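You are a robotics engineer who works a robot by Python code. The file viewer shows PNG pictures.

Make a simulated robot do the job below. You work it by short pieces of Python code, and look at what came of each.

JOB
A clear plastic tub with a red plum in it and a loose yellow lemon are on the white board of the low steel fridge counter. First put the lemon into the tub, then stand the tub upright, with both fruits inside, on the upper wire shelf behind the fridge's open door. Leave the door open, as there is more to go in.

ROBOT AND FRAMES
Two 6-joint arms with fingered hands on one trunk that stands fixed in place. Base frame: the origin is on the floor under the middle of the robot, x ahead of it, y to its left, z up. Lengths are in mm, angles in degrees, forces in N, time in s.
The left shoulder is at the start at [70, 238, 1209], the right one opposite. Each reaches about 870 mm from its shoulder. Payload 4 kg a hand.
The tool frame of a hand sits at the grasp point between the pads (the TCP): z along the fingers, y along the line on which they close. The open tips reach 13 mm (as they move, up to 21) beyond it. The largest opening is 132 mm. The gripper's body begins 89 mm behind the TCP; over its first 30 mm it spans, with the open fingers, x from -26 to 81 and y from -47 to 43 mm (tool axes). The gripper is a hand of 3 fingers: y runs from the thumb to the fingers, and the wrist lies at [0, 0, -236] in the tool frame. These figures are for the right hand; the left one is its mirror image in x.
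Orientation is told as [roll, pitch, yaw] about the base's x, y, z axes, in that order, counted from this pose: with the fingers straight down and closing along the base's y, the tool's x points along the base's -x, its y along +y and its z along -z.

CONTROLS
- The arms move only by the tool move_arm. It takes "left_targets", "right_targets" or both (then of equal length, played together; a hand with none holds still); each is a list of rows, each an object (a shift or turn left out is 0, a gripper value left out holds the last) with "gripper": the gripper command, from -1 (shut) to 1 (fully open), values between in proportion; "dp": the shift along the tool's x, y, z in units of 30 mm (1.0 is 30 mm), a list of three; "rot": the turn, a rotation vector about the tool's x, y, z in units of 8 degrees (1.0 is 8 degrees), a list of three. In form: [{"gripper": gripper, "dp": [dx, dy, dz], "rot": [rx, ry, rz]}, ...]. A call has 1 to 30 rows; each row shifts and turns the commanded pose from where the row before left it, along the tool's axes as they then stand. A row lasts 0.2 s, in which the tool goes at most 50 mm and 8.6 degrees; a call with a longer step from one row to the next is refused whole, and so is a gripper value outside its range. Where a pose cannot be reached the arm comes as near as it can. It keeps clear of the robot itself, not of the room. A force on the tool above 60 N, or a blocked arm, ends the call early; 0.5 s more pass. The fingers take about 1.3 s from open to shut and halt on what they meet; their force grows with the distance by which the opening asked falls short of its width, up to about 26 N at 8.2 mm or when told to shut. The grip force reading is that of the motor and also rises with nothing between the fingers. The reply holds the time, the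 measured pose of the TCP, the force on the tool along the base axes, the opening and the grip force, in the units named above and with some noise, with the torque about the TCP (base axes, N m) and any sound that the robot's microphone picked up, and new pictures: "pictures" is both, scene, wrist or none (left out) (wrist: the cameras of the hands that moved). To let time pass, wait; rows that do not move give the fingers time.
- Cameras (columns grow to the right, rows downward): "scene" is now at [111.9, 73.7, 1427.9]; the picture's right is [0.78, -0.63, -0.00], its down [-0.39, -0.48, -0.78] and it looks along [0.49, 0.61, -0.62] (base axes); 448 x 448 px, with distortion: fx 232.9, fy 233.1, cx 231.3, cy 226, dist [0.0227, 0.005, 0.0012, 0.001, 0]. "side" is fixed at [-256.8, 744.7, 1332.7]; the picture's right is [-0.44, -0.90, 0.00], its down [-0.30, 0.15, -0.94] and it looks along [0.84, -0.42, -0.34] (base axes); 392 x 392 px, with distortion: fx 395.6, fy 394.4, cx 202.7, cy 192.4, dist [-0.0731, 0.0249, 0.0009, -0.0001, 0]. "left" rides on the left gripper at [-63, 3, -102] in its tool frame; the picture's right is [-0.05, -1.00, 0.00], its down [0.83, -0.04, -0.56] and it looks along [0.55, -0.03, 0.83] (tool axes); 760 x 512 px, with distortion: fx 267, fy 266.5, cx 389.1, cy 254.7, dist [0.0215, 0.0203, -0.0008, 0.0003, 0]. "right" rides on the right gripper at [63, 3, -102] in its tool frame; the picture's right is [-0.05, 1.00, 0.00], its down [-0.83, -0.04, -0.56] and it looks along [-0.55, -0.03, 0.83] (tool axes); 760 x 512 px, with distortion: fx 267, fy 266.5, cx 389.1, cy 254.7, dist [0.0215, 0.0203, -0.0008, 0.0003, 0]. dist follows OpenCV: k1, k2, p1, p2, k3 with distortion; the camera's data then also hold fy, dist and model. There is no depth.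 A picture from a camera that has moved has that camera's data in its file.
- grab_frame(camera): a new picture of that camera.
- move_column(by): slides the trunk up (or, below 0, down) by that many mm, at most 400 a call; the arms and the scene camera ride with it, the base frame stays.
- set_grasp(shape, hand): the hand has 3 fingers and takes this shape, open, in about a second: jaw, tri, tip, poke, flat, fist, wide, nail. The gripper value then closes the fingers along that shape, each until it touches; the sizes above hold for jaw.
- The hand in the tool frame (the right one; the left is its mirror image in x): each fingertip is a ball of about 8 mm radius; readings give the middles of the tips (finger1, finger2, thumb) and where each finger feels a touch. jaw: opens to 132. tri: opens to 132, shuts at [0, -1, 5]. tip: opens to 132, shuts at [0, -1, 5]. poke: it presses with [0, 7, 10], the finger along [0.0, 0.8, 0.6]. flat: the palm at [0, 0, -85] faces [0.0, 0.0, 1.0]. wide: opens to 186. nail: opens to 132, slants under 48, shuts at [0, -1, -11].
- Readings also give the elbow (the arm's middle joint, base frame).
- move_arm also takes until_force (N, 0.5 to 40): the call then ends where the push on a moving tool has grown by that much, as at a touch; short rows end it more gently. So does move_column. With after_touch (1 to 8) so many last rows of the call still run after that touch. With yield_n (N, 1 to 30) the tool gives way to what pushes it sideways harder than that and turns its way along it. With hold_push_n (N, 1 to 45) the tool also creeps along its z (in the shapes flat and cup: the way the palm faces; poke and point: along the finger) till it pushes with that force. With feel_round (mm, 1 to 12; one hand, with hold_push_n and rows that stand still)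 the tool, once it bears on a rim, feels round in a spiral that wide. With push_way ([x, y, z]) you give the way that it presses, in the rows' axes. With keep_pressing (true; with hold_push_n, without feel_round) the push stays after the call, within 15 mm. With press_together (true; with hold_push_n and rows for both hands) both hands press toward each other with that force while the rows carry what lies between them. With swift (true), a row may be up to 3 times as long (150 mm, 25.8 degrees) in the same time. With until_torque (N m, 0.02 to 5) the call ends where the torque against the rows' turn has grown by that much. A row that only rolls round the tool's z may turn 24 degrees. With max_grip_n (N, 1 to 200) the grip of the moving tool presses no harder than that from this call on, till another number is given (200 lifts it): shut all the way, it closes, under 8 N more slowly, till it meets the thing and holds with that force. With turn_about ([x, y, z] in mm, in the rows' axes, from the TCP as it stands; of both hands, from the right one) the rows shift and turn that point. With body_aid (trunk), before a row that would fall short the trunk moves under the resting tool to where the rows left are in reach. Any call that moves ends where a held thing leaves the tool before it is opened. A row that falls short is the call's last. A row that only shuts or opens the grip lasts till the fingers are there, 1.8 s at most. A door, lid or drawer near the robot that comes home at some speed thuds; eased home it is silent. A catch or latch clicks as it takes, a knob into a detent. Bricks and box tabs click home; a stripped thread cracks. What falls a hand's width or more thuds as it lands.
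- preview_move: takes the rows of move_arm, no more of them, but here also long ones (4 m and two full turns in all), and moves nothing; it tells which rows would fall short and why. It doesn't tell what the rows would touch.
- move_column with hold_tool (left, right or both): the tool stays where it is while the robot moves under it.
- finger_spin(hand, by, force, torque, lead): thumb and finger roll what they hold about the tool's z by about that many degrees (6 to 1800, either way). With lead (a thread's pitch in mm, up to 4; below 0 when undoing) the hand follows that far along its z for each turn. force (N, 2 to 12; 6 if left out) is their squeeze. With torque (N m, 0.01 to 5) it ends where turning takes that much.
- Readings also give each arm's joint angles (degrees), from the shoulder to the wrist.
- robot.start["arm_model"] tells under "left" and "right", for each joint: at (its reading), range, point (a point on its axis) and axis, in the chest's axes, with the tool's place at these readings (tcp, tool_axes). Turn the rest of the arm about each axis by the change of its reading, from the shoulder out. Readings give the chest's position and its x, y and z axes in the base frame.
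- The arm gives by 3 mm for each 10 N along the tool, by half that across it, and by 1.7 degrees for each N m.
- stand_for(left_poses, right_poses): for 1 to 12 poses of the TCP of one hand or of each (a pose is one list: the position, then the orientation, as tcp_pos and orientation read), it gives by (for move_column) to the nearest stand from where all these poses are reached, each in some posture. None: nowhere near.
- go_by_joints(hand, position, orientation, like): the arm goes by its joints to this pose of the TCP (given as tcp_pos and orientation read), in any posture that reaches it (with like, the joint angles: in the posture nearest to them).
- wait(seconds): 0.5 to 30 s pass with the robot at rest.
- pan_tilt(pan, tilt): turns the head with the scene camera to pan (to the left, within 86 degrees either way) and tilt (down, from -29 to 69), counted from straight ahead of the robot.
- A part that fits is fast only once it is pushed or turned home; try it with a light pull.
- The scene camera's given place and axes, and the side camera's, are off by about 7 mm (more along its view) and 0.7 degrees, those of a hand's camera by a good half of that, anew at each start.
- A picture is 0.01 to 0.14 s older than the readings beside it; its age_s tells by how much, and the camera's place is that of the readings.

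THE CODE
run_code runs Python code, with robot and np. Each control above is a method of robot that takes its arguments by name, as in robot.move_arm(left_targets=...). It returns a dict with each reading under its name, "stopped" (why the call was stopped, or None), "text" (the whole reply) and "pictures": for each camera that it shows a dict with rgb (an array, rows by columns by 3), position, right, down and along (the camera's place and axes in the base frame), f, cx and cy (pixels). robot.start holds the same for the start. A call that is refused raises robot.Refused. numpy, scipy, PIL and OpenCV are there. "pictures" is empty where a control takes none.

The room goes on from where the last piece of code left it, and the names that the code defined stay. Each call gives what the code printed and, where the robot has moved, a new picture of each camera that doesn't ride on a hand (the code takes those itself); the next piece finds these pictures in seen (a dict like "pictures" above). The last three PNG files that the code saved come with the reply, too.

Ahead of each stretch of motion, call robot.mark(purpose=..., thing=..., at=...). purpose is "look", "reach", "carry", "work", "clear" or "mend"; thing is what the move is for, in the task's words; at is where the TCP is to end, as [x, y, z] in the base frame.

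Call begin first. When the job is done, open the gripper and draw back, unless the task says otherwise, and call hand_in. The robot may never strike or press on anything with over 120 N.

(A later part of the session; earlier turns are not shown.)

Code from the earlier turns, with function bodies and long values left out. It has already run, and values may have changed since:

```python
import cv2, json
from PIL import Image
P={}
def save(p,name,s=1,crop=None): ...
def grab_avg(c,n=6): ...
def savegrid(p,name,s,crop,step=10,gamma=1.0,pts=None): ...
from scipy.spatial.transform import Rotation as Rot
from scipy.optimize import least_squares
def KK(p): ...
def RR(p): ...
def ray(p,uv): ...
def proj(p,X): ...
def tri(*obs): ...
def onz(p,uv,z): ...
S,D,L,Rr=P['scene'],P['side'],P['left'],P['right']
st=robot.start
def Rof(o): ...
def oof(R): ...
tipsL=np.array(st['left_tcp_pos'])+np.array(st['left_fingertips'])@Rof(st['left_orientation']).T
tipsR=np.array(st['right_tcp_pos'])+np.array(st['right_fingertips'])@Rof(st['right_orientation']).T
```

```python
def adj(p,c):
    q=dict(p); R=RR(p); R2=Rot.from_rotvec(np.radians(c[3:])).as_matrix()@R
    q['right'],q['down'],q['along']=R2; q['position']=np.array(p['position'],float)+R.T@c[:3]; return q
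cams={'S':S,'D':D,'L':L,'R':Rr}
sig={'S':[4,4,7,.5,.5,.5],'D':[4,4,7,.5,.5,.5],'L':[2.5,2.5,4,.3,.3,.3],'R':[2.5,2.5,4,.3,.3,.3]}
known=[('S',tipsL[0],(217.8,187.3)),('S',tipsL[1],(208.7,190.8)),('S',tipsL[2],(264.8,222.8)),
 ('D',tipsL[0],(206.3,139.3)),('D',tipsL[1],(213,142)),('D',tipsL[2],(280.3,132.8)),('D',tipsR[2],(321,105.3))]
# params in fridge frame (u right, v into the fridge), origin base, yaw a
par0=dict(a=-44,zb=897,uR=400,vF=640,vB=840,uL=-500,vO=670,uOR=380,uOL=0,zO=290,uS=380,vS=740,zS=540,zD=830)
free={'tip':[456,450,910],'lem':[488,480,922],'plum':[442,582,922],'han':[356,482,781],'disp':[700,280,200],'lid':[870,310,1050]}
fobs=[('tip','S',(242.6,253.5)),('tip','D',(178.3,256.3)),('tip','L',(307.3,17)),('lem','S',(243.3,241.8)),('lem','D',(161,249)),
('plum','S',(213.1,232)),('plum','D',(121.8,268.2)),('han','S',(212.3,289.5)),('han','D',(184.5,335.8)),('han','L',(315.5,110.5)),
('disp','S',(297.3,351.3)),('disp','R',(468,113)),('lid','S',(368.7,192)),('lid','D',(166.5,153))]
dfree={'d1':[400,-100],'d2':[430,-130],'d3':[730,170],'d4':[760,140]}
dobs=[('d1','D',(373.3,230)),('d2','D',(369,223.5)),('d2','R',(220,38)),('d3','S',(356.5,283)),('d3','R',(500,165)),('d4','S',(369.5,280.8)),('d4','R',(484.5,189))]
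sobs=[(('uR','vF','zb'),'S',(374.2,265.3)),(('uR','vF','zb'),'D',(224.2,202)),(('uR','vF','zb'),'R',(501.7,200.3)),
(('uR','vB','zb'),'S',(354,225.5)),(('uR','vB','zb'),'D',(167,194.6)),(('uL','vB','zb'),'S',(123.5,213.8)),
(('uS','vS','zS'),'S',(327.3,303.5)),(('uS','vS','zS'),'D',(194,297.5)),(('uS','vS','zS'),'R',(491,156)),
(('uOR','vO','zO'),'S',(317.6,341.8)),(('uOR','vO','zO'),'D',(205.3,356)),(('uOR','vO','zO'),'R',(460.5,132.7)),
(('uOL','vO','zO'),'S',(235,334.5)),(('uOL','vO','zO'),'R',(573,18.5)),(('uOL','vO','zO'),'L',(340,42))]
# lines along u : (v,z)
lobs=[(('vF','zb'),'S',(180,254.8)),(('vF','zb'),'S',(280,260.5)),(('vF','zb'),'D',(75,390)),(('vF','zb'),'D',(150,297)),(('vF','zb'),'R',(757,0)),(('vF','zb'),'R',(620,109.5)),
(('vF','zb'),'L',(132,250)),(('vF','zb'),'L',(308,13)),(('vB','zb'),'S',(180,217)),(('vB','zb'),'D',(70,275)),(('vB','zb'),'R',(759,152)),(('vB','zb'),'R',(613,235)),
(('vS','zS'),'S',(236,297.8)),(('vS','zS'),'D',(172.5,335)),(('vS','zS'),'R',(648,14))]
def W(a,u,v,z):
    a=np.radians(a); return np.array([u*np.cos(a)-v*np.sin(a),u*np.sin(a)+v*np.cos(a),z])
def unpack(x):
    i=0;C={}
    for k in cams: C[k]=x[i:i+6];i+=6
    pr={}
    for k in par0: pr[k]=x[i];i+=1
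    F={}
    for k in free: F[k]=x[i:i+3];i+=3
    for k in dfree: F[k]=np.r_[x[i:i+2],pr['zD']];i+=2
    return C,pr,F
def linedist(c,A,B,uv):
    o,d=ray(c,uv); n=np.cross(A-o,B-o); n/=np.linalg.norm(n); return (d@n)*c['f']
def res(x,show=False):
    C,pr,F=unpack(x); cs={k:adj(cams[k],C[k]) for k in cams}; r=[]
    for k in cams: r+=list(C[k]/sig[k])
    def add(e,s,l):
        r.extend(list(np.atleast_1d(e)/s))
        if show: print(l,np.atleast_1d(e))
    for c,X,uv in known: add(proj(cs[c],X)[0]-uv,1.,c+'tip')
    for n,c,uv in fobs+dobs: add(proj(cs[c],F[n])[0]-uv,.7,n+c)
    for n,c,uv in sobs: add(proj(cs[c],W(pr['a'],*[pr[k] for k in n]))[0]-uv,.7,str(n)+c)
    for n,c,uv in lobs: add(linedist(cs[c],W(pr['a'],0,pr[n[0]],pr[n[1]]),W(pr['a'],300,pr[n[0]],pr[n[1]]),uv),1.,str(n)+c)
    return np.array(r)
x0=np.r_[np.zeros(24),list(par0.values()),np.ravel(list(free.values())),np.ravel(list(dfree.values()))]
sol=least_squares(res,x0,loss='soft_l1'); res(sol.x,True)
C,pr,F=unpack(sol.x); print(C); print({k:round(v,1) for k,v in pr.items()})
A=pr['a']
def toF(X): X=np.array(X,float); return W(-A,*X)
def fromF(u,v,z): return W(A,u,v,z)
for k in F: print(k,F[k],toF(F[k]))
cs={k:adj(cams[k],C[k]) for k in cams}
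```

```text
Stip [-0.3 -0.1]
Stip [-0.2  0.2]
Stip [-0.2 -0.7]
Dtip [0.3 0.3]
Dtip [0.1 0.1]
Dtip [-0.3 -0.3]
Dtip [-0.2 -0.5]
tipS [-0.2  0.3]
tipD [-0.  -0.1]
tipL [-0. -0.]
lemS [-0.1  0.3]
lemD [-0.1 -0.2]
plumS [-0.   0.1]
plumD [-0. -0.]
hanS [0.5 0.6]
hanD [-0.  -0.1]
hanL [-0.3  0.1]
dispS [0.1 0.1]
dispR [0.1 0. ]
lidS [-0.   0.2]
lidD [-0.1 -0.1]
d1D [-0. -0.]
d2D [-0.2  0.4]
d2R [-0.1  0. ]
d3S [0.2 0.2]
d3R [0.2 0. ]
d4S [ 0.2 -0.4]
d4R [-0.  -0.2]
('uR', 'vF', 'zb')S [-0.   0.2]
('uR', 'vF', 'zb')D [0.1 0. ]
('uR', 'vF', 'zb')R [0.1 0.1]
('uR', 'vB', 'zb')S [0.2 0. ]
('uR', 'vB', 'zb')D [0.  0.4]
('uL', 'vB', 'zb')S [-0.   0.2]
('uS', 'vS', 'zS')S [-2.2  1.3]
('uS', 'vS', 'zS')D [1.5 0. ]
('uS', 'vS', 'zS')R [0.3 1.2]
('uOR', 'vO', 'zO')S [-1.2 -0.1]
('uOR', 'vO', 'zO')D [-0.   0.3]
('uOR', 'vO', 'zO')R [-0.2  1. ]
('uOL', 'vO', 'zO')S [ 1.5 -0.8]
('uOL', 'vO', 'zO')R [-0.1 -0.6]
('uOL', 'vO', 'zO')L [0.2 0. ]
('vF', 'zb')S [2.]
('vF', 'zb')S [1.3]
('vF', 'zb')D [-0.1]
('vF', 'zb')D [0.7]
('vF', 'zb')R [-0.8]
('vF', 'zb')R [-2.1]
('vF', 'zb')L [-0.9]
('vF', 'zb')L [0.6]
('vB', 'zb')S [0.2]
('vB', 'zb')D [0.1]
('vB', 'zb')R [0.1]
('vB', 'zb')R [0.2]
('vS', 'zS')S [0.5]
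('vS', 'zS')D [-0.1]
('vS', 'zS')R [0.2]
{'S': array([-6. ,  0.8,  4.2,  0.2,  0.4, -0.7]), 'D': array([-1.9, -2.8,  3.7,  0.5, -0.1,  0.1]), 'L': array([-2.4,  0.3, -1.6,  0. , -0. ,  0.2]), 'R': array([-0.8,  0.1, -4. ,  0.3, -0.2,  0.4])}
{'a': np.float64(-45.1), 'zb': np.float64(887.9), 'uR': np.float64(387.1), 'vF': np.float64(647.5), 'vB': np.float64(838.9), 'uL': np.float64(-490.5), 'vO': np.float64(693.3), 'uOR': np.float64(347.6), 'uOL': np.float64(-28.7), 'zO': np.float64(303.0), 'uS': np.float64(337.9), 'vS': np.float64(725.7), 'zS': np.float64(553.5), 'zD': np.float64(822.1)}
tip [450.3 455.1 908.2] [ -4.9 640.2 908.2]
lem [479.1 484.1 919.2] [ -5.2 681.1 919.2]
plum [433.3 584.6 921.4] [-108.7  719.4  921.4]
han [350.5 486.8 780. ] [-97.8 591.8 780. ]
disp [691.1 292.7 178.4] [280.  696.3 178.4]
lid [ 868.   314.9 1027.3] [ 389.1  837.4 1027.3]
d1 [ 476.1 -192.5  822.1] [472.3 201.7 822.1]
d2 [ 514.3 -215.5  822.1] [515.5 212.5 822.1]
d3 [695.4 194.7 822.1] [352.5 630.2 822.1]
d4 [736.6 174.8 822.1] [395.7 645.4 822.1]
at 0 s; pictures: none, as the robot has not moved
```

```python
S2,D2,L2,R2=cs['S'],cs['D'],cs['L'],cs['R']
def circ(u,v,z,r,n=90):
    t=np.linspace(0,2*np.pi,n,endpoint=False); return np.array([fromF(u+r*np.cos(a),v+r*np.sin(a),z) for a in t])
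rim=[(S2,(193.5,210.5)),(S2,(229.7,210)),(S2,(213,200.2)),(S2,(200,203.6)),(S2,(224,203.2)),(D2,(89,228)),(D2,(148,226)),(D2,(120,215.3)),(D2,(100,219.3)),(D2,(120,241)),(D2,(140,235.5)),
     (L2,(138,93.5)),(L2,(80,70)),(L2,(22,21)),(L2,(183,40)),(L2,(176,2)),(L2,(170,84))]
bot=[(S2,(213,247.8)),(S2,(203,243.5)),(S2,(225,242.5)),(D2,(120,294)),(D2,(103,288)),(D2,(142,286)),(L2,(238,48)),(L2,(227,73)),(L2,(230,12))]
def rs(x):
    u,v,zt,rt,rb=x; r=[]
    for obs,z,rad in ((rim,zt,rt),(bot,pr['zb']+1,rb)):
        for c,uv in obs:
            q=toF(onz(c,uv,z)); r.append(np.hypot(q[0]-u,q[1]-v)-rad)
    return r
s=least_squares(rs,[-109,720,1010,58,45]); print(s.x,np.array(rs(s.x)))
tub=s.x
pts=np.r_[circ(tub[0],tub[1],tub[2],tub[3]),circ(tub[0],tub[1],pr['zb'],tub[4])]
savegrid(S2,'a.png',9,(180,180,270,260),pts=proj(S2,pts))
savegrid(D2,'b.png',7,(40,180,190,310),pts=proj(D2,pts))
savegrid(L2,'c.png',3.5,(0,0,340,130),step=20,pts=proj(L2,pts))
for n,c,w in (('lem',S2,17.8),('lem',D2,27.5),('plum',S2,16.3),('plum',D2,28.3),('plum',D2,33),('plum',S2,19)):
    print(n,w*((F[n]-c['position'])@c['along'])/c['f'])
print('handle ends',toF(tri((S2,(197.3,194.7)),(D2,(63,232)))[0]))
print(toF(tri((S2,(258,197)),(D2,(127.5,190.8)))[0]))
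```

```text
[-107.6  719.3 1010.9   56.8   42.6] [-0.5 -0.5  0.5 -1.7 -3.  -0.  -1.1  1.9  2.1  1.8  0.8  0.1  0.2  0.1 -1.   0.9 -0.7 -1.2 -1.4 -1.1  0.2  0.2  0.2  0.3  1.5  1.1]
lem 56.78338032113666
lem 60.22724783815793
plum 54.62987486448423
plum 56.167287101420975
plum 65.49542312179831
plum 63.67899524080983
handle ends [-170.   799.8 1015.9]
[  34.1  777.1 1030. ]
at 0 s; pictures: a.png, b.png, c.png
```

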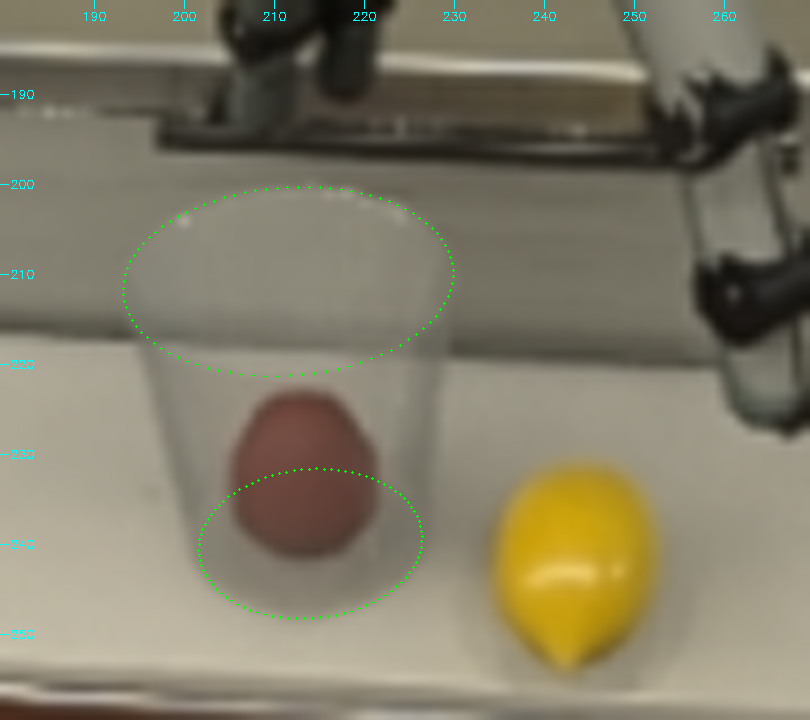

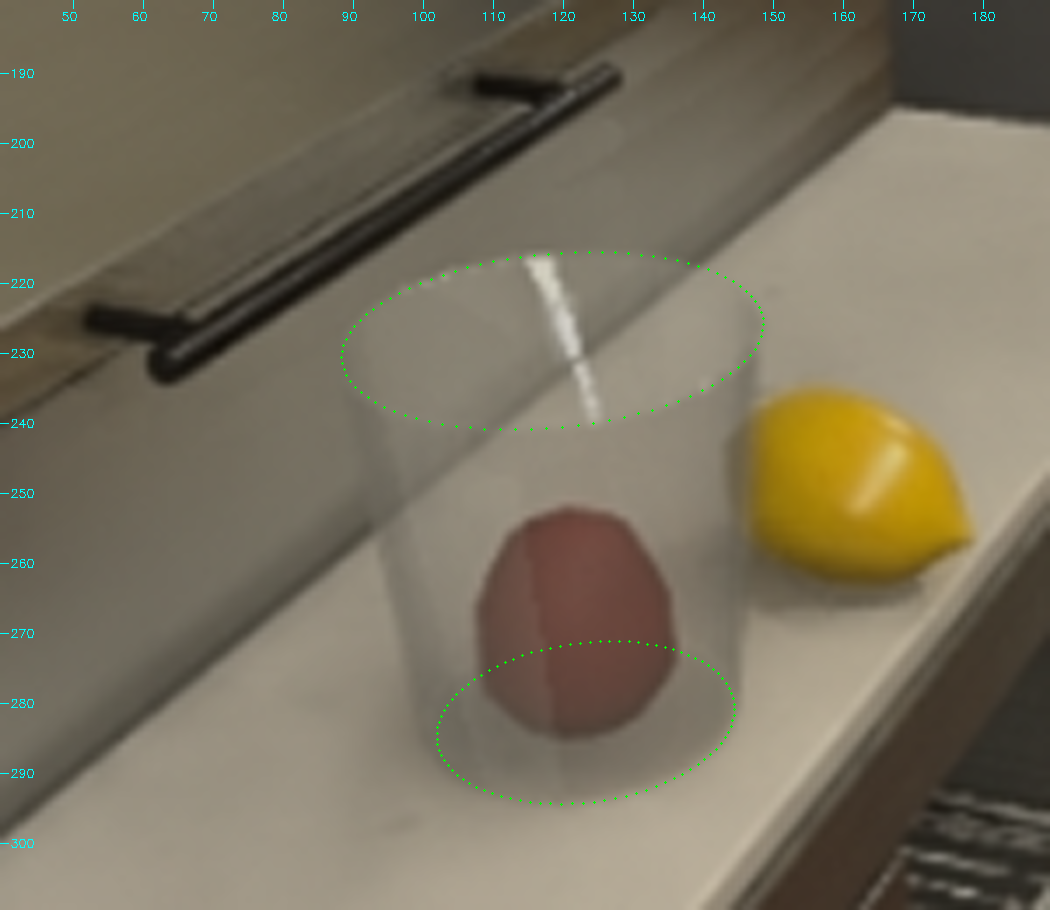

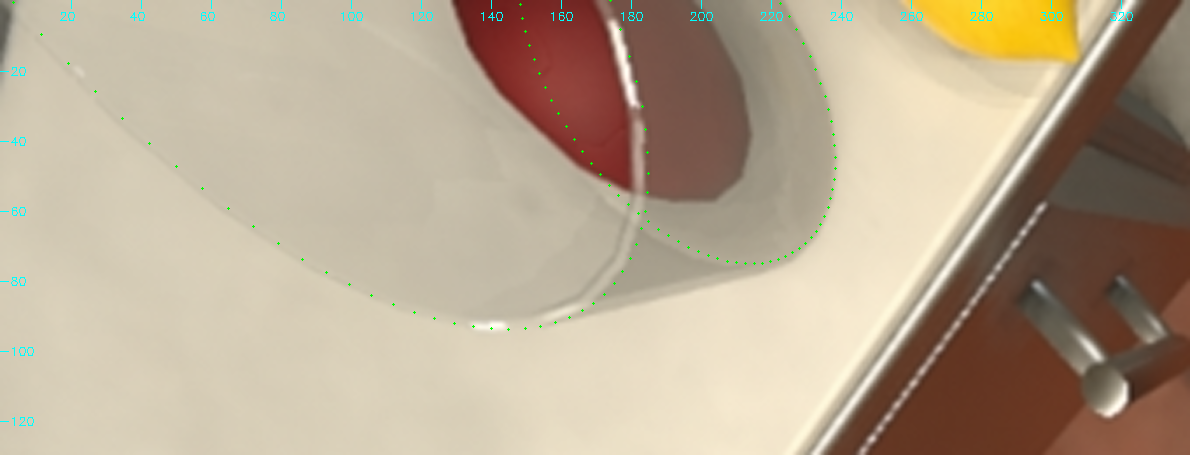

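```python
am=st['arm_model']['left']; idx=[0,1,3,4,5,6]
q0=np.array(am['at']); rng=np.array(am['range'])
chest0=np.array(st['chest position']); CA=np.array(st['chest axes']).T
def fk(q,dz=0):
    R=np.eye(3);t=np.zeros(3);pts=[]
    for i in range(7):
        p=np.array(am['point'][i]); pts.append(R@p+t)
        if i==2: continue
        a=np.array(am['axis'][i]); Ri=Rot.from_rotvec(a/np.linalg.norm(a)*np.radians(q[i]-q0[i])).as_matrix()
        t=R@(p-Ri@p)+t; R=R@Ri
    T=R@np.array(am['tcp'])+t; M=R@np.array(am['tool_axes']).T
    o=chest0+[0,0,dz]
    return CA@T+o,CA@M,np.array([CA@p+o for p in pts])
print(fk(q0)[0],fk(q0)[2][3])
def ik(X,R,qi,dz=0):
    def f(x):
        q=qi.copy();q[idx]=x;T,M,_=fk(q,dz); return np.r_[T-X,300*Rot.from_matrix(M.T@R).as_rotvec()]
    s=least_squares(f,np.clip(qi[idx],rng[idx,0]+1e-3,rng[idx,1]-1e-3),bounds=(rng[idx,0],rng[idx,1]))
    q=qi.copy();q[idx]=s.x;return q,np.linalg.norm(s.fun)
def RF(yaw,pitch,roll=0):
    # yaw: extra turn from facing the fridge; pitch: 0 straight down, 90 level toward the fridge; roll about the fridge's depth axis
    vax=fromF(0,1,0)
    return Rot.from_rotvec(vax*np.radians(roll)).as_matrix()@Rot.from_euler('z',A+90+yaw,degrees=True).as_matrix()@Rot.from_euler('y',-pitch,degrees=True).as_matrix()@np.diag([-1.,1,-1])
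print(np.array([toF(c) for c in RF(15,35,8).T*100]))
def allik(X,R,dz):
    out=[];rs_=np.random.RandomState(0)
    for k in range(25):
        q,e=ik(X,R,rs_.uniform(rng[:,0],rng[:,1]),dz)
        if e<1 and not any(np.abs(q-o).max()<2 for o in out): out.append(q)
    return out
poses={'lemon':(fromF(-5,675,928),RF(15,35,8)),'over':(fromF(-108,719,1065),RF(0,0)),'in':(fromF(-108,719,1000),RF(0,0)),
'pretub':(fromF(-108,630,968),RF(0,90)),'tub':(fromF(-108,719,968),RF(0,90)),'out':(fromF(0,540,980),RF(0,90))}
for dz in (0,-150):
  for k,(X,R) in poses.items():
    for q in allik(X,R,dz): print(dz,k,q,toF(fk(q,dz)[2][3]))
for k,(X,R) in {'front':(fromF(140,560,660),RF(0,90)),'shelf':(fromF(160,815,633),RF(0,90))}.items():
    for q in allik(X,R,-250): print(k,q,toF(fk(q,-250)[2][3]))
```

```text
[ 341.2  359.  1190.2] [  37.1  446.4 1452.9]
[[ 13.  -79.1 -59.8]
 [-95.7 -25.9  13.4]
 [-26.1  55.4 -79.1]]
0 over [-10.5 114.3   0.   84.7 -64.9  81.8 -50. ] [-289.   461.  1334.1]
0 over [-10.5 114.3   0.   84.7 115.1 -81.7 130. ] [-288.9  461.  1334.2]
0 in [-15.6 109.7   0.   86.9 -69.6  75.4 -48.1] [-292.7  471.  1305.6]
0 in [  24.    70.3    0.    86.9   69.  -113.   131.7] [-283.1  480.5 1123.2]
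0 in [  24.    70.3    0.    86.9 -110.9  112.9  -48.3] [-283.2  480.5 1123.3]
0 pretub [-55.5  76.9   0.  134.8 132.8  96.1  29.8] [-371.2  406.7 1143.9]
0 pretub [ -55.4   76.6    0.   134.8  -47.3  -95.9 -150.4] [-371.6  405.9 1143.2]
0 pretub [ -66.   101.3    0.   134.9  -32.3 -111.9 -130.7] [-293.2  488.2 1208.1]
0 out [-37.3 -14.    0.  140.1  95.6  35.7 -20.6] [-180.4   45.6  944.2]
0 out [-37.3 -14.1   0.  140.1 -84.5 -35.6 159.4] [-180.    45.4  944.2]
-150 lemon [-18.2 147.    0.  118.8 -89.   58.9  15.7] [-164.   419.9 1305.9]
-150 lemon [ -18.2  147.     0.   118.8   91.   -58.9 -164.3] [-164.   419.9 1305.9]
-150 over [-10.4 131.2   0.   69.3 -47.8  93.5 -60.6] [-242.9  434.9 1262.3]
-150 over [-10.4 131.3   0.   69.3 132.2 -93.5 119.4] [-242.7  435.  1262.3]
-150 in [ -8.9 123.7   0.   77.9 -55.3  87.9 -55.2] [-268.2  445.7 1231. ]
-150 in [ -9.  123.8   0.   77.9 124.7 -87.9 124.8] [-268.   445.7 1231.1]
shelf [20.5  7.   0.  67.6 94.6 42.2  2.6] [-48.7 343.4 672.2]
at 0 s; pictures: none, as the robot has not moved
```

```python
RL=Rof(st['left_orientation']); TL=np.array(st['left_tcp_pos'])
for n,a,b in (('base',(250,161),(263,85)),('mid',(259.5,192),(273,107)),('dist',(263.5,212),(279,122.5))):
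    print(n,RL.T@(tri((S2,a),(D2,b))[0]-TL))
def handpts(w):
    yt=w/2+8; zt=5+8*(1-((yt-41)/33)**2); out=[]
    for x,sg in ((12,1),(-12,1),(0,-1)):
        ch=[(np.array([x,sg*yt,zt]),9),(np.array([x,sg*(yt+2),zt-22]),14),(np.array([x,sg*(28+(yt-28)*.72+4),zt-55]),16),(np.array([x,sg*30,-90]),16)]
        for (p,r),(p2,r2) in zip(ch[:-1],ch[1:]):
            for t in np.linspace(0,1,4): out.append(np.r_[p+(p2-p)*t,r+(r2-r)*t])
    out+=[[-63,3,-102,22],[0,0,-125,48],[0,0,-170,42],[0,0,-236,60]]
    return np.array(out)
def tubclear(X,R,w,tb=None):
    tb=tub if tb is None else tb
    H=handpts(w); Q=np.array([toF(p) for p in X+H[:,:3]@R.T]); rho=np.hypot(Q[:,0]-tb[0],Q[:,1]-tb[1])
    a=np.array([tb[4]+1,pr['zb']]);b=np.array([tb[3],tb[2]]);pz=np.c_[rho,Q[:,2]]
    t=np.clip((pz-a)@(b-a)/((b-a)@(b-a)),0,1); d=np.linalg.norm(pz-a-t[:,None]*(b-a),axis=1)-H[:,3]
    return d.min(),(Q[:,2]-H[:,3]).min()-pr['zb']
lem=fromF(-5.2,682,919)
for yaw in (0,8,15):
  for pitch in (25,35,45):
    for roll in (0,8):
        R=RF(yaw,pitch,roll); X=lem-R[:,2]*12+[0,0,2]
        q,e=ik(X,R,q0); q2_,e2=ik(X-R[:,2]*90,R,q0)
        print(yaw,pitch,roll,np.array(tubclear(X,R,78)),round(min(tubclear(X-R[:,2]*k,R,78)[0] for k in range(0,100,10)),1),q,round(e),q2_[1].round(),round(e2))
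for z in (1020,1010,1000,995):
    print(z,[np.round(tubclear(fromF(tub[0]+1,tub[1],z),RF(0,0),w)[0],1) for w in (57,64,70)])
```

```text
base [ -2.1 -32.1 -86.8]
mid [ -1.8 -57.  -44.9]
dist [  0.6 -71.3 -15.2]
0 25 0 [ 0.2 18.4] 0.2 [ -29.1  121.9    0.   117.1 -108.8   48.3    7.2] 0 114.0 0
0 25 8 [ 2.7 16.9] 2.7 [ -35.7  135.9    0.   114.6 -101.3   45.6    9. ] 0 139.0 0
0 35 0 [ 2.6 16.7] 2.6 [ -31.1  120.7    0.   123.7 -129.    54.    24.3] 0 107.0 0
0 35 8 [ 4.9 17. ] 4.9 [ -37.4  135.9    0.   121.4 -121.6   50.8   28.1] 0 140.0 0
0 45 0 [ 4.8 15.1] 4.8 [ -37.3  124.     0.   128.3 -145.7   61.2   41.4] 0 115.0 0
0 45 8 [ 5.8 17.1] 5.8 [ -42.   138.     0.   126.3 -137.7   59.1   44.6] 0 147.0 0
8 25 0 [ 4.4 18.4] 4.4 [ -32.4  129.     0.   115.8 -104.8   46.4   16.9] 0 128.0 0
8 25 8 [ 6.7 17. ] 6.7 [-38.2 141.1   0.  113.  -97.   45.3  16.7] 0 147.0 0
8 35 0 [ 7.  16.7] 7.0 [ -35.6  131.8    0.   122.  -123.3   51.2   36.7] 0 133.0 0
8 35 8 [ 7.5 17.1] 7.5 [ -40.6  143.9    0.   119.2 -115.1   49.6   36.6] 0 147.0 11
8 45 0 [ 7.7 15.1] 7.7 [ -41.7  137.7    0.   126.1 -137.    58.6   55. ] 0 146.0 0
8 45 8 [ 8.3 17.2] 8.3 [ -45.   147.     0.   123.8 -129.4   57.7   53. ] 3 147.0 24
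15 25 0 [ 8.9 18.4] 8.9 [ -34.9  134.3    0.   114.3 -100.3   45.4   23.6] 0 136.0 0
15 25 8 [ 9.9 17.2] 9.9 [-40.2 145.    0.  111.3 -92.4  45.5  22.2] 0 147.0 12
15 35 0 [10.3 16.7] 10.3 [ -38.4  139.2    0.   119.8 -116.8   49.4   43.8] 0 146.0 0
15 35 8 [10.6 17.2] 10.6 [ -42.   147.     0.   117.4 -110.    49.9   40.7] 6 147.0 28
15 45 0 [11.1 15.1] 11.1 [ -44.2  146.5    0.   123.4 -128.1   56.1   61.7] 0 147.0 19
15 45 8 [11.6 17.3] 11.6 [ -44.8  147.     0.   122.4 -125.1   58.3   54.7] 18 147.0 44
1020 [np.float64(8.3), np.float64(4.9), np.float64(2.0)]
1010 [np.float64(5.2), np.float64(2.0), np.float64(-0.8)]
1000 [np.float64(3.0), np.float64(-0.4), np.float64(-3.4)]
995 [np.float64(2.5), np.float64(-1.0), np.float64(-4.0)]
at 0 s; pictures: none, as the robot has not moved
```

```python
qo,e=ik(fromF(-108,719,1060),RF(0,0),q0); print(qo,e)
for yaw in (0,10,20):
  for pitch in (90,80):
    R=RF(yaw,pitch); X=fromF(-108,719,968)
    for back in (110,0):
        q,e=ik(X-R[:,2]*back,R,np.array([-30,30,0,120,100,60,10.])); print(yaw,pitch,back,q,round(e),fk(q)[2][3])
```

```text
[-10.7 113.8   0.   85.  -65.4  81.4 -49.8] 3.854785145453994e-13
0 90 110 [-55.2  68.1   0.  137.2 126.5  92.7  23.7] 0 [ -11.4  535.3 1117.2]
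0 90 0 [-50.9  90.    0.  122.1 146.6  90.   41.1] 1 [  88.4  558.4 1186.6]
0 80 110 [-55.8  90.    0.  143.8 150.2 106.9  33.8] 24 [  86.4  558.4 1185.1]
0 80 0 [-45.4  90.    0.  124.6 157.7  86.3  35.4] 23 [  90.6  558.4 1188.5]
10 90 110 [-35.5  31.7   0.  134.9 116.5  76.8  -4.6] 0 [-64.5 406.5 970.5]
10 90 0 [-28.6  56.    0.  120.9 135.9  80.5   9.2] 0 [   9.8  503.5 1038. ]
10 80 110 [-35.1  52.1   0.  143.5 140.   94.9  -2.7] 0 [ -19.3  490.8 1031.5]
10 80 0 [-34.1  76.6   0.  125.9 159.1  88.7  20.1] 0 [  52.5  549.7 1131.5]
20 90 110 [-22.5  13.    0.  129.3 107.1  74.  -16.5] 0 [-22.6 309.8 909.8]
20 90 0 [-17.3  40.9   0.  117.5 129.3  82.5  -4. ] 0 [ 25.9 447.6 969.5]
20 80 110 [-18.6  19.9   0.  137.4 124.   86.5 -27.2] 0 [  1.7 347.1 914.6]
20 80 0 [-17.1  49.8   0.  122.4 147.2  89.9  -4.8] 0 [  37.4  482.8 1003.3]
at 0 s; pictures: none, as the robot has not moved
```

```python
def jsim(qa,qb,w=100,n=11,dz=0):
    for t in np.linspace(0,1,n):
        q=qa+(qb-qa)*t;T,M,pp=fk(q,dz); print(round(t,2),toF(T),toF(M[:,2]*100),np.array(tubclear(T,M,w)))
Rt=RF(20,90); Xt=fromF(-108,719,968)
qp,e=ik(Xt-Rt[:,2]*110,Rt,np.array([-30,30,0,120,100,60,10.]))
jsim(qo,qp)
q=ik(Xt,Rt,qp)[0]
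print('carry')
for (u,v,z,yaw,dz) in [(-108,719,990,20,0),(-50,640,990,10,0),(20,560,985,-3,0),(70,545,940,-12,0),(100,545,860,-15,0),(110,550,830,-15,0),(110,550,660,-15,-170),(120,640,660,-12,-170),(130,730,655,-8,-170),(140,815,650,-5,-170),(140,815,633,-5,-170)]:
    q,e=ik(fromF(u,v,z),RF(yaw,90),q,dz); pp=fk(q,dz)[2]; print((u,v,z),q,round(e),pp[3],pp[5])
```

```text
0.0 [-108.  719. 1060.] [  -0.   -0. -100.] [ 29.3 152.3]
0.1 [ -37.3  631.6 1011.5] [ 31.9 -33.6 -88.6] [ 3.3 83.7]
0.2 [  24.7  552.9 1016.8] [ 57.4 -58.7 -57.1] [23.3 79. ]
0.3 [  65.7  500.3 1060.8] [ 71.5 -68.7 -13. ] [ 20.5 107.4]
0.4 [  78.5  482.4 1120.7] [ 71.7 -61.1  33.6] [-11.7  93.6]
0.5 [  63.2  497.4 1172.3] [ 58.5 -37.6  71.8] [20.5 55. ]
0.6 [  27.   535.1 1196.1] [35.6 -3.8 93.4] [68.7 27.9]
0.7 [ -17.9  579.6 1181.8] [ 8.6 32.9 94. ] [102.3  12. ]
0.8 [ -57.   614.7 1130.2] [-15.7  64.7  74.6] [92.5  6.3]
0.9 [ -77.3  628.5 1052.8] [-31.3  85.9  40.4] [42.5  9.6]
1.0 [-70.4 615.6 968. ] [-34.2  94.   -0. ] [52.3 20.1]
carry
(-108, 719, 990) [-17.3  45.1   0.  120.5 133.1  86.   -5. ] 0 [ 30.8 464.7 984.7] [333.1 369.7 990.1]
(-50, 640, 990) [-23.5  25.5   0.  132.5 119.   73.1 -16.1] 0 [-18.2 375.7 932.4] [282.3 293.6 990. ]
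(20, 560, 985) [-32.3  -8.2   0.  138.9 104.2  38.5 -26.6] 0 [-74.7 191.8 925.7] [235.  223.1 985. ]
(70, 545, 940) [-33.3 -13.2   0.  130.8  93.4  25.1 -15.9] 0 [-76.9 164.6 932.6] [237.1 206.5 940. ]
(100, 545, 860) [-29.3 -11.    0.  114.   68.5  26.   13.1] 0 [-58.5 176.5 920.8] [251.9 195.8 860.1]
(110, 550, 830) [-26.2 -10.1   0.  106.5  62.1  28.6  21.1] 0 [-43.1 181.5 913.5] [262.5 192.2 830.1]
(110, 550, 660) [-26.2 -10.1   0.  106.5  62.1  28.6  21.1] 0 [-43.1 181.5 743.5] [262.5 192.2 660.1]
(120, 640, 660) [-12.6   0.1   0.   97.1  81.5  33.3  10.2] 0 [ 28.7 238.1 720.4] [339.7 238.1 660.1]
(130, 730, 655) [ 2.   6.2  0.  81.1 86.9 36.5 11.6] 0 [110.5 272.4 722.3] [420.  280.9 655.1]
(140, 815, 650) [18.   9.8  0.  58.8 81.8 36.7 21.7] 0 [195.5 292.1 748.5] [495.  324.1 650.1]
(140, 815, 633) [19.4  9.3  0.  53.5 76.3 37.5 28. ] 0 [203.1 289.8 751.4] [495.  324.1 633.1]
at 0 s; pictures: none, as the robot has not moved
```

```python
for dz,yaw in ((120,10),(150,5),(150,15)):
    print('dz',dz,yaw)
    qo,e=ik(fromF(-108,719,1005),RF(0,0),q0)
    Rt=RF(yaw,90); Xt=fromF(-108,719,968)
    qp,e=ik(Xt-Rt[:,2]*110,Rt,np.array([-30,30,0,120,-70,-60,-160.]),dz); print(qo,qp,e)
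    jsim(qo,qp,dz=dz)
    q=ik(Xt,Rt,qp,dz)[0];print(q)
    for (u,v,z,yaw,d) in [(-108,719,985,yaw,dz),(-70,640,985,yaw,dz),(-20,560,985,5,dz),(40,550,960,0,dz),(90,550,920,-3,dz),(90,550,660,-3,dz-260),(105,640,660,-3,dz-260),(120,730,655,-3,dz-260),(135,815,650,-3,dz-260),(135,815,633,-3,dz-260)]:
        q,e=ik(fromF(u,v,z),RF(yaw,90),q,d); pp=fk(q,d)[2]; print((u,v,z),q,round(e),pp[3],pp[5])
```

```text
dz 120 10
[-15.1 109.9   0.   86.9 -69.4  76.  -48.2] [ -32.3   16.     0.   112.7  -82.   -61.6 -168.2] 2.4692056393705468e-11
0.0 [-108.  719. 1125.] [  -0.   -0. -100.] [ 94.2 217.3]
0.1 [ -65.   720.5 1062.1] [ 23.2   4.6 -97.2] [ 33.2 140.9]
0.2 [ -20.9  716.  1016.4] [ 44.9  10.7 -88.7] [-8.5 84.5]
0.3 [ 18.8 709.4 987.7] [ 62.7  19.5 -75.4] [-14.2  49.8]
0.4 [ 48.8 703.3 974. ] [ 74.6  31.5 -58.7] [-2.6 34.8]
0.5 [ 64.7 698.8 971.1] [ 78.8  46.2 -40.7] [ 3.9 34.9]
0.6 [ 63.7 695.  974.3] [ 74.3  62.6 -23.8] [24.6 42.7]
0.7 [ 45.  688.8 978.6] [ 60.9  78.7 -10.1] [18.4 50. ]
0.8 [ 10.3 675.9 980.1] [39.7 91.8 -1.2] [-3.3 35.1]
0.9 [-36.4 651.3 976.5] [12.6 99.2  2. ] [-7.8 23.9]
1.0 [-88.9 610.7 968. ] [-17.4  98.5  -0. ] [52.4 20.1]
[ -21.7   31.2    0.   100.2  -67.7  -61.1 -165.2]
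(-108, 719, 985) [ -22.8   33.6    0.   103.5  -64.5  -63.  -167.3] 0 [  -6.2  415.  1071.9] [297.5 390.3 984.9]
(-70, 640, 985) [ -27.1   17.9    0.   111.6  -78.1  -61.4 -172. ] 4 [ -42.7  336.3 1044.6] [266.5 309.2 980.8]
(-20, 560, 985) [ -33.2   -2.7    0.   117.4  -97.6  -48.9 -172. ] 1 [ -80.7  222.7 1045.4] [230.1 228.4 983.6]
(40, 550, 960) [ -28.8  -10.8    0.   109.9 -109.9  -42.  -166.2] 0 [ -55.8  177.8 1039.4] [250.6 192.8 959.9]
(90, 550, 920) [ -22.1  -13.3    0.    97.3 -119.8  -42.4 -157.5] 0 [ -20.   163.8 1029.5] [277.3 166.3 919.9]
(90, 550, 660) [ -22.1  -13.3    0.    97.3 -119.8  -42.4 -157.5] 0 [-20.  163.8 769.5] [277.3 166.3 659.9]
(105, 640, 660) [  -9.3   -3.     0.    88.3 -104.9  -43.1 -163.9] 0 [ 47.6 221.1 749. ] [351.7 219.2 659.9]
(120, 730, 655) [   4.6    4.4    0.    72.6 -100.   -42.1 -160.8] 0 [125.1 262.5 753.6] [426.1 272.  654.9]
(135, 815, 650) [  21.3    8.7    0.    48.3 -106.8  -40.3 -148.1] 0 [212.6 286.2 785.4] [496.9 321.4 649.9]
(135, 815, 633) [  23.9    8.3    0.    41.  -112.5  -41.9 -141.2] 0 [225.3 284.1 791.8] [496.9 321.4 632.9]
dz 150 5
[-15.1 109.9   0.   86.9 -69.4  76.  -48.2] [ -34.9   18.6    0.   107.5  -86.   -57.6 -158.3] 3.970225989078543e-12
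0.0 [-108.  719. 1155.] [  -0.   -0. -100.] [124.2 247.3]
0.1 [ -70.5  723.1 1091.8] [ 21.6   4.9 -97.5] [ 56.2 171.5]
0.2 [ -32.5  721.1 1043.1] [ 41.7  11.3 -90.2] [  2.3 112.6]
0.3 [   1.5  716.  1009.2] [ 58.5  20.1 -78.6] [-13.4  72.3]
0.4 [ 27.2 710.3 988.4] [ 70.2  31.6 -63.9] [-14.8  49.6]
0.5 [ 40.9 704.7 978.1] [ 75.1  45.7 -47.8] [-5.2 41.1]
0.6 [ 40.1 698.6 974.5] [ 72.3  61.2 -32. ] [ 5.5 41.9]
0.7 [ 23.7 689.7 974.1] [ 61.5  76.7 -18.4] [-1.5 45.5]
0.8 [ -7.1 674.5 973.9] [43.3 89.7 -8.2] [-13.5  45.4]
0.9 [-49.4 649.  971.9] [19.2 98.1 -2.1] [-8.6 29. ]
1.0 [-98.4 609.4 968. ] [-8.7 99.6 -0. ] [52.4 20.1]
[ -22.8   30.6    0.    94.7  -74.2  -54.7 -156.9]
(-108, 719, 985) [ -24.1   32.9    0.    98.4  -70.6  -56.4 -159.4] 0 [ -13.3  411.7 1101.8] [281.2 402.9 984.9]
(-70, 640, 985) [ -28.7   18.9    0.   107.4  -81.4  -56.4 -165.4] 0 [ -49.8  341.4 1079.3] [252.  320.3 984.9]
(-20, 560, 985) [ -31.9   -2.3    0.   111.4 -101.   -49.8 -166.2] 0 [ -74.1  224.8 1072. ] [230.5 228.4 984.9]
(40, 550, 960) [ -27.2   -9.4    0.   103.4 -113.3  -44.4 -159.8] 0 [ -48.4  185.5 1064.8] [250.6 192.8 959.9]
(90, 550, 920) [ -20.   -11.8    0.    90.1 -122.6  -45.5 -151.6] 0 [  -9.4  172.2 1054.6] [277.3 166.3 919.9]
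(90, 550, 660) [ -20.   -11.8    0.    90.1 -122.6  -45.5 -151.6] 0 [ -9.4 172.2 794.6] [277.3 166.3 659.9]
(105, 640, 660) [  -7.4   -2.7    0.    80.9 -110.1  -44.8 -156.2] 0 [ 57.8 222.8 778.4] [351.7 219.2 659.9]
(120, 730, 655) [   6.9    4.     0.    64.  -107.   -43.6 -151.8] 0 [137.8 260.3 785.9] [426.1 272.  654.9]
(135, 815, 650) [  26.7    8.     0.    33.7 -117.4  -43.8 -135.2] 0 [238.7 282.4 829.5] [496.9 321.4 649.9]
(135, 815, 633) [  34.9    7.6    0.    15.2 -127.   -49.3 -123.1] 0 [275.8 280.1 856.1] [496.9 321.4 632.9]
dz 150 15
[-15.1 109.9   0.   86.9 -69.4  76.  -48.2] [ -26.1    9.8    0.   104.2  -87.3  -63.  -166.4] 2.2534813334039295e-11
0.0 [-108.  719. 1155.] [  -0.   -0. -100.] [124.2 247.3]
0.1 [ -67.5  727.3 1093.9] [ 24.    6.2 -96.9] [ 56.1 172.2]
0.2 [ -26.   730.3 1048.9] [ 45.8  14.2 -87.8] [  0.5 116.6]
0.3 [  11.   730.7 1019.8] [ 62.9  24.8 -73.7] [-14.2  81.6]
0.4 [  38.3  730.1 1003.9] [ 73.3  38.  -56.4] [-4.4 64.9]
0.5 [ 51.9 728.5 997.3] [ 75.5  53.4 -38.1] [-2.6 61.4]
0.6 [ 49.9 724.4 995.4] [ 68.8  69.4 -21.3] [ 4.9 63.6]
0.7 [ 32.2 714.7 993.8] [53.4 84.2 -8. ] [-0.2 64.8]
0.8 [  1.4 695.4 989.3] [30.9 95.1  0.2] [-13.2  41. ]
0.9 [-38.  662.4 980.4] [ 3.4 99.9  2.7] [-9.8 26.2]
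1.0 [-79.5 612.7 968. ] [-25.9  96.6  -0. ] [52.4 20.1]
[ -16.5   24.8    0.    92.4  -73.3  -61.9 -163.7]
(-108, 719, 985) [ -17.5   26.5    0.    96.1  -70.4  -63.3 -166.5] 0 [  11.7  380.8 1077.2] [314.9 379.2 984.9]
(-70, 640, 985) [ -22.4   12.5    0.   104.5  -82.5  -63.3 -170.8] 0 [ -22.2  307.3 1059.1] [285.7 296.6 984.9]
(-20, 560, 985) [ -31.9   -2.3    0.   111.4 -101.   -49.8 -166.2] 0 [ -74.1  224.8 1072. ] [230.5 228.4 984.9]
(40, 550, 960) [ -27.2   -9.4    0.   103.4 -113.3  -44.4 -159.8] 0 [ -48.4  185.5 1064.8] [250.6 192.8 959.9]
(90, 550, 920) [ -20.   -11.8    0.    90.1 -122.6  -45.5 -151.6] 0 [  -9.4  172.2 1054.6] [277.3 166.3 919.9]
(90, 550, 660) [ -20.   -11.8    0.    90.1 -122.6  -45.5 -151.6] 0 [ -9.4 172.2 794.6] [277.3 166.3 659.9]
(105, 640, 660) [  -7.4   -2.7    0.    80.9 -110.1  -44.8 -156.2] 0 [ 57.8 222.8 778.4] [351.7 219.2 659.9]
(120, 730, 655) [   6.9    4.     0.    64.  -107.   -43.6 -151.8] 0 [137.8 260.3 785.9] [426.1 272.  654.9]
(135, 815, 650) [  26.7    8.     0.    33.7 -117.4  -43.8 -135.2] 0 [238.7 282.4 829.5] [496.9 321.4 649.9]
(135, 815, 633) [  34.9    7.6    0.    15.2 -127.   -49.3 -123.1] 0 [275.8 280.1 856.1] [496.9 321.4 632.9]
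at 0 s; pictures: none, as the robot has not moved
```

```python
boxes={'top':([-500,635,825],[400,1400,890]),'lid':([-500,835,880],[400,1400,1035]),'lidhandle':([-180,785,1000],[90,840,1040]),
 'leftdoor':([-500,640,200],[-50,700,830]),'dhandle':([-112,578,500],[-84,650,785]),'jambL':([-80,690,200],[-29,760,830]),'jambR':([348,690,200],[400,1300,830]),
 'ceil':([-30,690,800],[350,1300,830]),'shelf':([-60,722,540],[345,1200,556])}
def envclear(X,R,w,skip=()):
    H=handpts(w); Q=np.array([toF(p) for p in X+H[:,:3]@R.T]); best=(1e9,'')
    for k,(lo,hi) in boxes.items():
        if k in skip: continue
        d=(np.linalg.norm(np.maximum(0,np.maximum(np.array(lo)-Q,Q-np.array(hi))),axis=1)-H[:,3]).min()
        best=min(best,(round(float(d),1),k))
    return best
qin,e=ik(fromF(-108,719,1005),RF(0,0),q0)
for dz in (150,200,250):
 for yaw in (0,10):
  for back,up in ((110,60),(150,30),(150,70),(180,40)):
    Rt=RF(yaw,90); Xt=fromF(-108,719,968)
    qp,e=ik(Xt-Rt[:,2]*back+[0,0,up],Rt,np.array([-30,30,0,120,-70,-60,-160.]),dz)
    cl=[];ce=[]
    for t in np.linspace(0,1,21):
        T,M,_=fk(qin+(qp-qin)*t,dz); cl.append(tubclear(T,M,100)[0]); ce.append(envclear(T,M,100))
    print(dz,yaw,back,up,qp,round(e),round(min(cl)),min(ce))
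```

```text
150 0 110 60 [ -44.3   33.2    0.   120.7  -74.7  -63.2 -160.8] 0 -11 (33.7, 'lidhandle')
150 0 150 30 [ -46.    21.5    0.   117.7  -87.5  -57.5 -156.5] 0 -14 (20.5, 'top')
150 0 150 70 [ -49.3   27.3    0.   126.   -80.4  -62.3 -162. ] 0 -13 (38.7, 'top')
150 0 180 40 [ -50.1   16.8    0.   121.7  -92.2  -56.4 -156.6] 0 -14 (4.9, 'top')
150 10 110 60 [ -33.9   18.9    0.   118.3  -78.   -63.8 -172. ] 3 -11 (28.6, 'lidhandle')
150 10 150 30 [ -36.     8.1    0.   115.6  -89.8  -59.  -167.5] 0 -14 (32.2, 'lidhandle')
150 10 150 70 [ -38.2   10.4    0.   122.6  -86.2  -60.4 -172. ] 7 -14 (37.8, 'lidhandle')
150 10 180 40 [ -39.5    1.6    0.   119.3  -95.7  -56.3 -167.6] 0 -13 (17.0, 'top')
200 0 110 60 [ -40.    25.1    0.   110.3  -84.3  -56.7 -154.4] 0 -14 (26.7, 'lidhandle')
200 0 150 30 [ -41.6   16.4    0.   106.6  -96.3  -54.5 -148.1] 0 -16 (26.9, 'lidhandle')
200 0 150 70 [ -45.2   20.3    0.   115.6  -89.3  -56.7 -154.9] 0 -11 (40.3, 'lidhandle')
200 0 180 40 [ -45.7   12.7    0.   110.7 -100.2  -54.3 -148.1] 0 -15 (34.0, 'top')
200 10 110 60 [ -31.2   14.5    0.   108.4  -85.   -60.4 -164.7] 0 -7 (16.8, 'lidhandle')
200 10 150 30 [ -32.9    6.3    0.   104.5  -96.2  -58.5 -158.2] 0 -11 (19.6, 'lidhandle')
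200 10 150 70 [ -35.5    7.7    0.   113.4  -91.1  -58.8 -165.7] 0 0 (33.8, 'lidhandle')
200 10 180 40 [ -36.4    1.2    0.   108.4 -101.1  -57.2 -158.3] 0 -13 (31.1, 'lidhandle')
250 0 110 60 [ -35.3   19.7    0.    98.8  -94.1  -53.5 -145.7] 0 -14 (6.5, 'lidhandle')
250 0 150 30 [ -36.4   13.     0.    94.4 -104.9  -54.  -138.8] 0 -14 (5.3, 'lidhandle')
250 0 150 70 [ -40.6   15.6    0.   104.3  -98.   -54.2 -146.3] 0 -6 (28.5, 'lidhandle')
250 0 180 40 [ -40.6    9.9    0.    98.6 -107.8  -54.4 -139.2] 0 -16 (20.7, 'lidhandle')
250 10 110 60 [ -27.7   11.6    0.    97.   -92.4  -58.8 -155.4] 0 -5 (-0.8, 'lidhandle')
250 10 150 30 [ -28.8    5.1    0.    92.2 -102.4  -59.2 -148.7] 0 -13 (-8.0, 'lidhandle')
250 10 150 70 [ -32.2    6.     0.   102.2  -97.5  -58.5 -156.3] 0 -1 (17.2, 'lidhandle')
250 10 180 40 [ -32.3    1.     0.    96.4 -106.2  -58.9 -149.3] 0 -15 (10.3, 'lidhandle')
at 0 s; pictures: none, as the robot has not moved
```

```python
Z180=np.diag([-1.,-1,1])
def Zr(a): return Rot.from_euler('z',a,degrees=True).as_matrix()
for dz in (150,200,250):
    print('dz',dz)
    q=np.array([0,20,0,100,-40,-70,-50.])
    for n,X,R in [('pre',lem-RF(12,32)[:,2]*110,RF(12,32)@Z180),('lem',lem-RF(12,32)[:,2]*12,RF(12,32)@Z180),('over',fromF(-108,719,1065),RF(0,0)@Z180),('in',fromF(-108,719,1000),RF(0,0)@Z180),
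       ('pretub',Xt-RF(5,90)[:,2]*110,RF(5,90)@Z180),('tub',Xt,RF(5,90)@Z180)]:
        q,e=ik(X,R,q,dz); print(n,q,round(e),fk(q,dz)[2][3], np.array(tubclear(X,R,76)))
        if n=='pre': qpre=q
    jsim(q0,qpre,132,dz=dz)
```

```text
dz 150
pre [  -0.2   32.6    0.   123.2    4.9 -106.   -26.1] 0 [  98.4  410.4 1089.5] [53.5 98.2]
lem [ -0.8  31.3   0.  105.8   3.4 -88.2 -27.6] 0 [  95.4  404.2 1085.4] [17.7 15.1]
over [  12.5   68.6    0.    86.1   67.8 -101.1  -48.8] 0 [ 124.1  536.2 1251.9] [ 33.4 155.3]
in [  9.4  62.4   0.   82.7  61.5 -95.9 -51.6] 0 [ 123.2  521.9 1218.1] [-6.5 90.3]
pretub [-35.   18.6   0.  107.6 -86.  -57.6  21.7] 0 [ -80.   340.1 1093.7] [44.7 -4.9]
tub [-22.8  30.6   0.   94.7 -74.2 -54.7  23.2] 0 [  -9.8  400.9 1093.8] [-14.6  -4.9]
0.0 [ -13.8  495.  1340.2] [   0.2    0.2 -100. ] [334.8 438.3]
0.1 [  76.3  500.5 1330.6] [ 42.   -7.6 -90.4] [320.8 399.2]
0.2 [ 150.   512.5 1355.3] [ 75.6 -10.9 -64.6] [352.1 399.4]
0.3 [ 194.   543.6 1396.7] [ 95.1  -3.9 -30.5] [391.4 426.8]
0.4 [ 203.8  596.9 1430.7] [98.9 14.8  1.1] [373.7 451.9]
0.5 [ 183.4  663.8 1435.2] [88.5 41.7 20.5] [333.8 438.9]
0.6 [ 143.2  727.  1397.3] [68.6 69.5 21.7] [297.  398.2]
0.7 [  96.2  766.  1317.9] [44.6 89.4  4.5] [236.4 343.1]
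0.8 [  54.   764.4 1211.6] [ 21.6  94.3 -25.3] [167.5 266.6]
0.9 [  23.8  715.5 1101.5] [  2.8  81.1 -58.5] [ 76.1 194.6]
1.0 [   6.9  625.  1012.3] [-11.   51.8 -84.8] [ 49.1 104.8]
dz 200
pre [ -3.9  28.    0.  118.   -0.2 -97.7 -27.2] 0 [  80.2  388.1 1125.3] [53.5 98.2]
lem [ -1.7  26.9   0.   98.7  -1.  -80.3 -28.3] 0 [  91.1  382.6 1123. ] [17.7 15.1]
over [  9.8  64.    0.   83.7  63.2 -97.  -50.8] 0 [ 122.9  526.  1276.4] [ 33.4 155.3]
in [  8.9  56.7   0.   78.2  55.7 -92.4 -54.9] 0 [ 126.4  505.6 1240.3] [-6.5 90.3]
pretub [-30.8  14.8   0.   95.8 -94.7 -55.7  30.9] 0 [ -63.3  319.4 1128.1] [44.7 -4.9]
tub [-18.2  25.    0.   82.7 -85.4 -51.3  32.5] 0 [   7.1  373.5 1124.5] [-14.6  -4.9]
0.0 [ -13.8  495.  1390.2] [   0.2    0.2 -100. ] [382.3 488.3]
0.1 [  73.7  503.2 1378.5] [ 41.1  -8.  -90.8] [361.8 447.6]
0.2 [ 145.8  518.  1398.6] [ 74.3 -11.6 -65.9] [385.1 443.3]
0.3 [ 190.1  551.3 1433.8] [ 94.3  -5.  -32.9] [417.5 464.5]
0.4 [ 201.6  605.9 1461.4] [99.1 13.3 -1.9] [407.2 483.1]
0.5 [ 183.5  673.6 1460.2] [90.  40.  17.6] [360.8 470.8]
0.6 [ 144.8  737.  1417.7] [70.8 67.9 19.6] [316.8 423.6]
0.7 [  98.   775.8 1334.1] [46.8 88.3  3.5] [251.7 360.7]
0.8 [  54.7  773.  1223.1] [ 23.1  93.9 -25.5] [175.  278.3]
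0.9 [  23.3  721.1 1107.4] [  3.4  81.2 -58.3] [ 82.9 199.7]
1.0 [   6.9  625.  1012.3] [-11.   51.8 -84.8] [ 49.1 104.8]
dz 250
pre [ -6.1  23.7   0.  111.6  -4.6 -89.3 -27.8] 0 [  68.2  366.4 1164.6] [53.5 98.2]
lem [ -1.3  23.    0.   90.   -4.8 -72.1 -28.4] 0 [  93.   362.9 1164. ] [17.7 15.1]
over [  8.9  58.4   0.   79.8  57.5 -93.5 -53.9] 0 [ 125.1  510.9 1298.5] [ 33.4 155.3]
in [  9.7  50.8   0.   72.1  49.9 -88.3 -58.9] 0 [ 133.3  486.4 1265.3] [-6.5 90.3]
pretub [ -25.5   11.9    0.    82.4 -103.2  -55.8   41.1] 0 [ -38.5  304.1 1163.8] [44.7 -4.9]
tub [-12.3  20.8   0.   68.2 -97.6 -50.4  44.3] 0 [  34.8  351.5 1160.6] [-14.6  -4.9]
0.0 [ -13.8  495.  1440.2] [   0.2    0.2 -100. ] [430.4 538.3]
0.1 [  71.2  506.6 1428. ] [ 40.5  -8.2 -91.1] [405.4 497.3]
0.2 [ 141.3  525.  1444.9] [ 73.4 -11.9 -66.9] [422.2 490.1]
0.3 [ 184.9  561.6 1475. ] [ 93.6  -5.5 -34.7] [447.7 506.1]
0.4 [ 196.9  618.6 1496.5] [99.1 12.6 -4.3] [444.1 518.7]
0.5 [ 180.   687.4 1489.2] [90.8 39.  15.1] [391.  505.6]
0.6 [ 142.4  751.  1440.8] [72.3 66.8 17.6] [339.2 451.4]
0.7 [  96.   788.9 1351.6] [48.4 87.5  2.3] [268.1 379.8]
0.8 [  52.7  783.8 1234.9] [ 24.3  93.5 -25.9] [183.  290.7]
0.9 [  21.5  727.7 1113.3] [  3.8  81.2 -58.3] [ 89.2 205. ]
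1.0 [   6.9  625.  1012.3] [-11.   51.8 -84.8] [ 49.1 104.8]
at 0 s; pictures: none, as the robot has not moved
```

```python
last=dict(st)
def show(r):
    global last; last=r
    X=np.array(r['left_tcp_pos']); print('stop',r['stopped'],'t',r['time_s'],'F-pos',toF(X),'ori',r['left_orientation'],'f',r['left_contact_force'],'w',r['left_grip_width'],'gf',r['left_finger_force'],'q',r['left_joint angles'],'chest',r['chest position'])
def cur(): return np.array(last['left_tcp_pos'],float),Rof(last['left_orientation'])
def rows_from(poses,grips=None):
    X,R=cur(); rows=[]
    for i,(X2,R2) in enumerate(poses):
        row={'dp':[float(a) for a in R.T@(X2-X)/30],'rot':[float(a) for a in np.degrees(Rot.from_matrix(R.T@R2).as_rotvec())/8]}
        if grips is not None and grips[i] is not None: row['gripper']=float(grips[i])
        rows.append(row); X,R=X2,R2
    return rows
def G(w): return w/66-1
Rl=RF(10,32)@Z180
Xpre=lem-Rl[:,2]*120
qpre,e=ik(Xpre,Rl,np.array([0,20,0,100,-40,-70,-50.]),200); print(qpre,e)
robot.mark(purpose='reach',thing='lemon',at=[float(a) for a in Xpre])
show(robot.move_column(by=200))
r=robot.go_by_joints(hand='left',position=[float(a) for a in Xpre],orientation=[float(a) for a in oof(Rl)],like=[float(a) for a in qpre]); show(r); print(r['text'])
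L1=grab_avg('left',3); save(L1,'left.png',1.6)
```

```text
[ -5.   29.8   0.  120.5   1.8 -98.3 -27.4] 3.3216766429108607e-12
stop None t 2.9 F-pos [ -12.5  498.3 1387.2] ori [-0.1, 0.0, -0.1] f [-0.4, -0.4, 0.3] w 132.0 gf 0.1 q [14.7, 139.7, 0.0, 120.3, -39.3, 81.1, -70.7] chest [4.2, 2.4, 1406.7]
stop None t 11.1 F-pos [   4.8  619.7 1021.5] ori [0.1, 32.3, -125.1] f [-0.3, 0.3, -0.1] w 132.0 gf 0.0 q [-5.8, 30.3, 0.0, 121.6, 1.8, -98.4, -27.0] chest [4.1, 1.5, 1408.3]
time_s: 11.1
left_tcp_pos: [442.6, 433.7, 1021.5]
left_orientation: [0.1, 32.3, -125.1]
left_contact_force: [-0.3, 0.3, -0.1]
left_torque: [-0.03, 0.01, 0.03]
left_grip_width: 132.0
left_finger_force: 0.0
left_shape: jaw
left_fingertips: [[-12.1, 74.1, 5.7], [11.1, 73.5, 5.6], [0.2, -75.2, 4.0]]
left_joint angles: [-5.8, 30.3, 0.0, 121.6, 1.8, -98.4, -27.0]
left_elbow: [67.3, 398.9, 1129.9]
right_tcp_pos: [622.4, 8.0, 1388.4]
right_orientation: [-0.1, 0.1, 0.0]
right_contact_force: [1.1, 0.0, -0.9]
right_torque: [0.01, 0.06, 0.01]
right_grip_width: 131.7
right_finger_force: 0.0
right_shape: jaw
right_fingertips: [[11.8, 73.9, 4.8], [-11.9, 73.9, 4.3], [0.5, -74.6, 3.6]]
right_joint angles: [105.8, -22.5, 0.0, 10.8, 6.6, -115.3, -65.5]
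right_elbow: [344.9, -116.3, 1518.1]
trunk travel left (down, up): [-854.0, 86.0]
chest position: [4.1, 1.5, 1408.3]
chest axes: [[1.0, 0.0, -0.0025], [0.0, 1.0, -0.0012], [0.0025, 0.0012, 1.0]]
head pan, tilt: [50.8, 38.4]
at 11 s; pictures: scene, side, left.png
```

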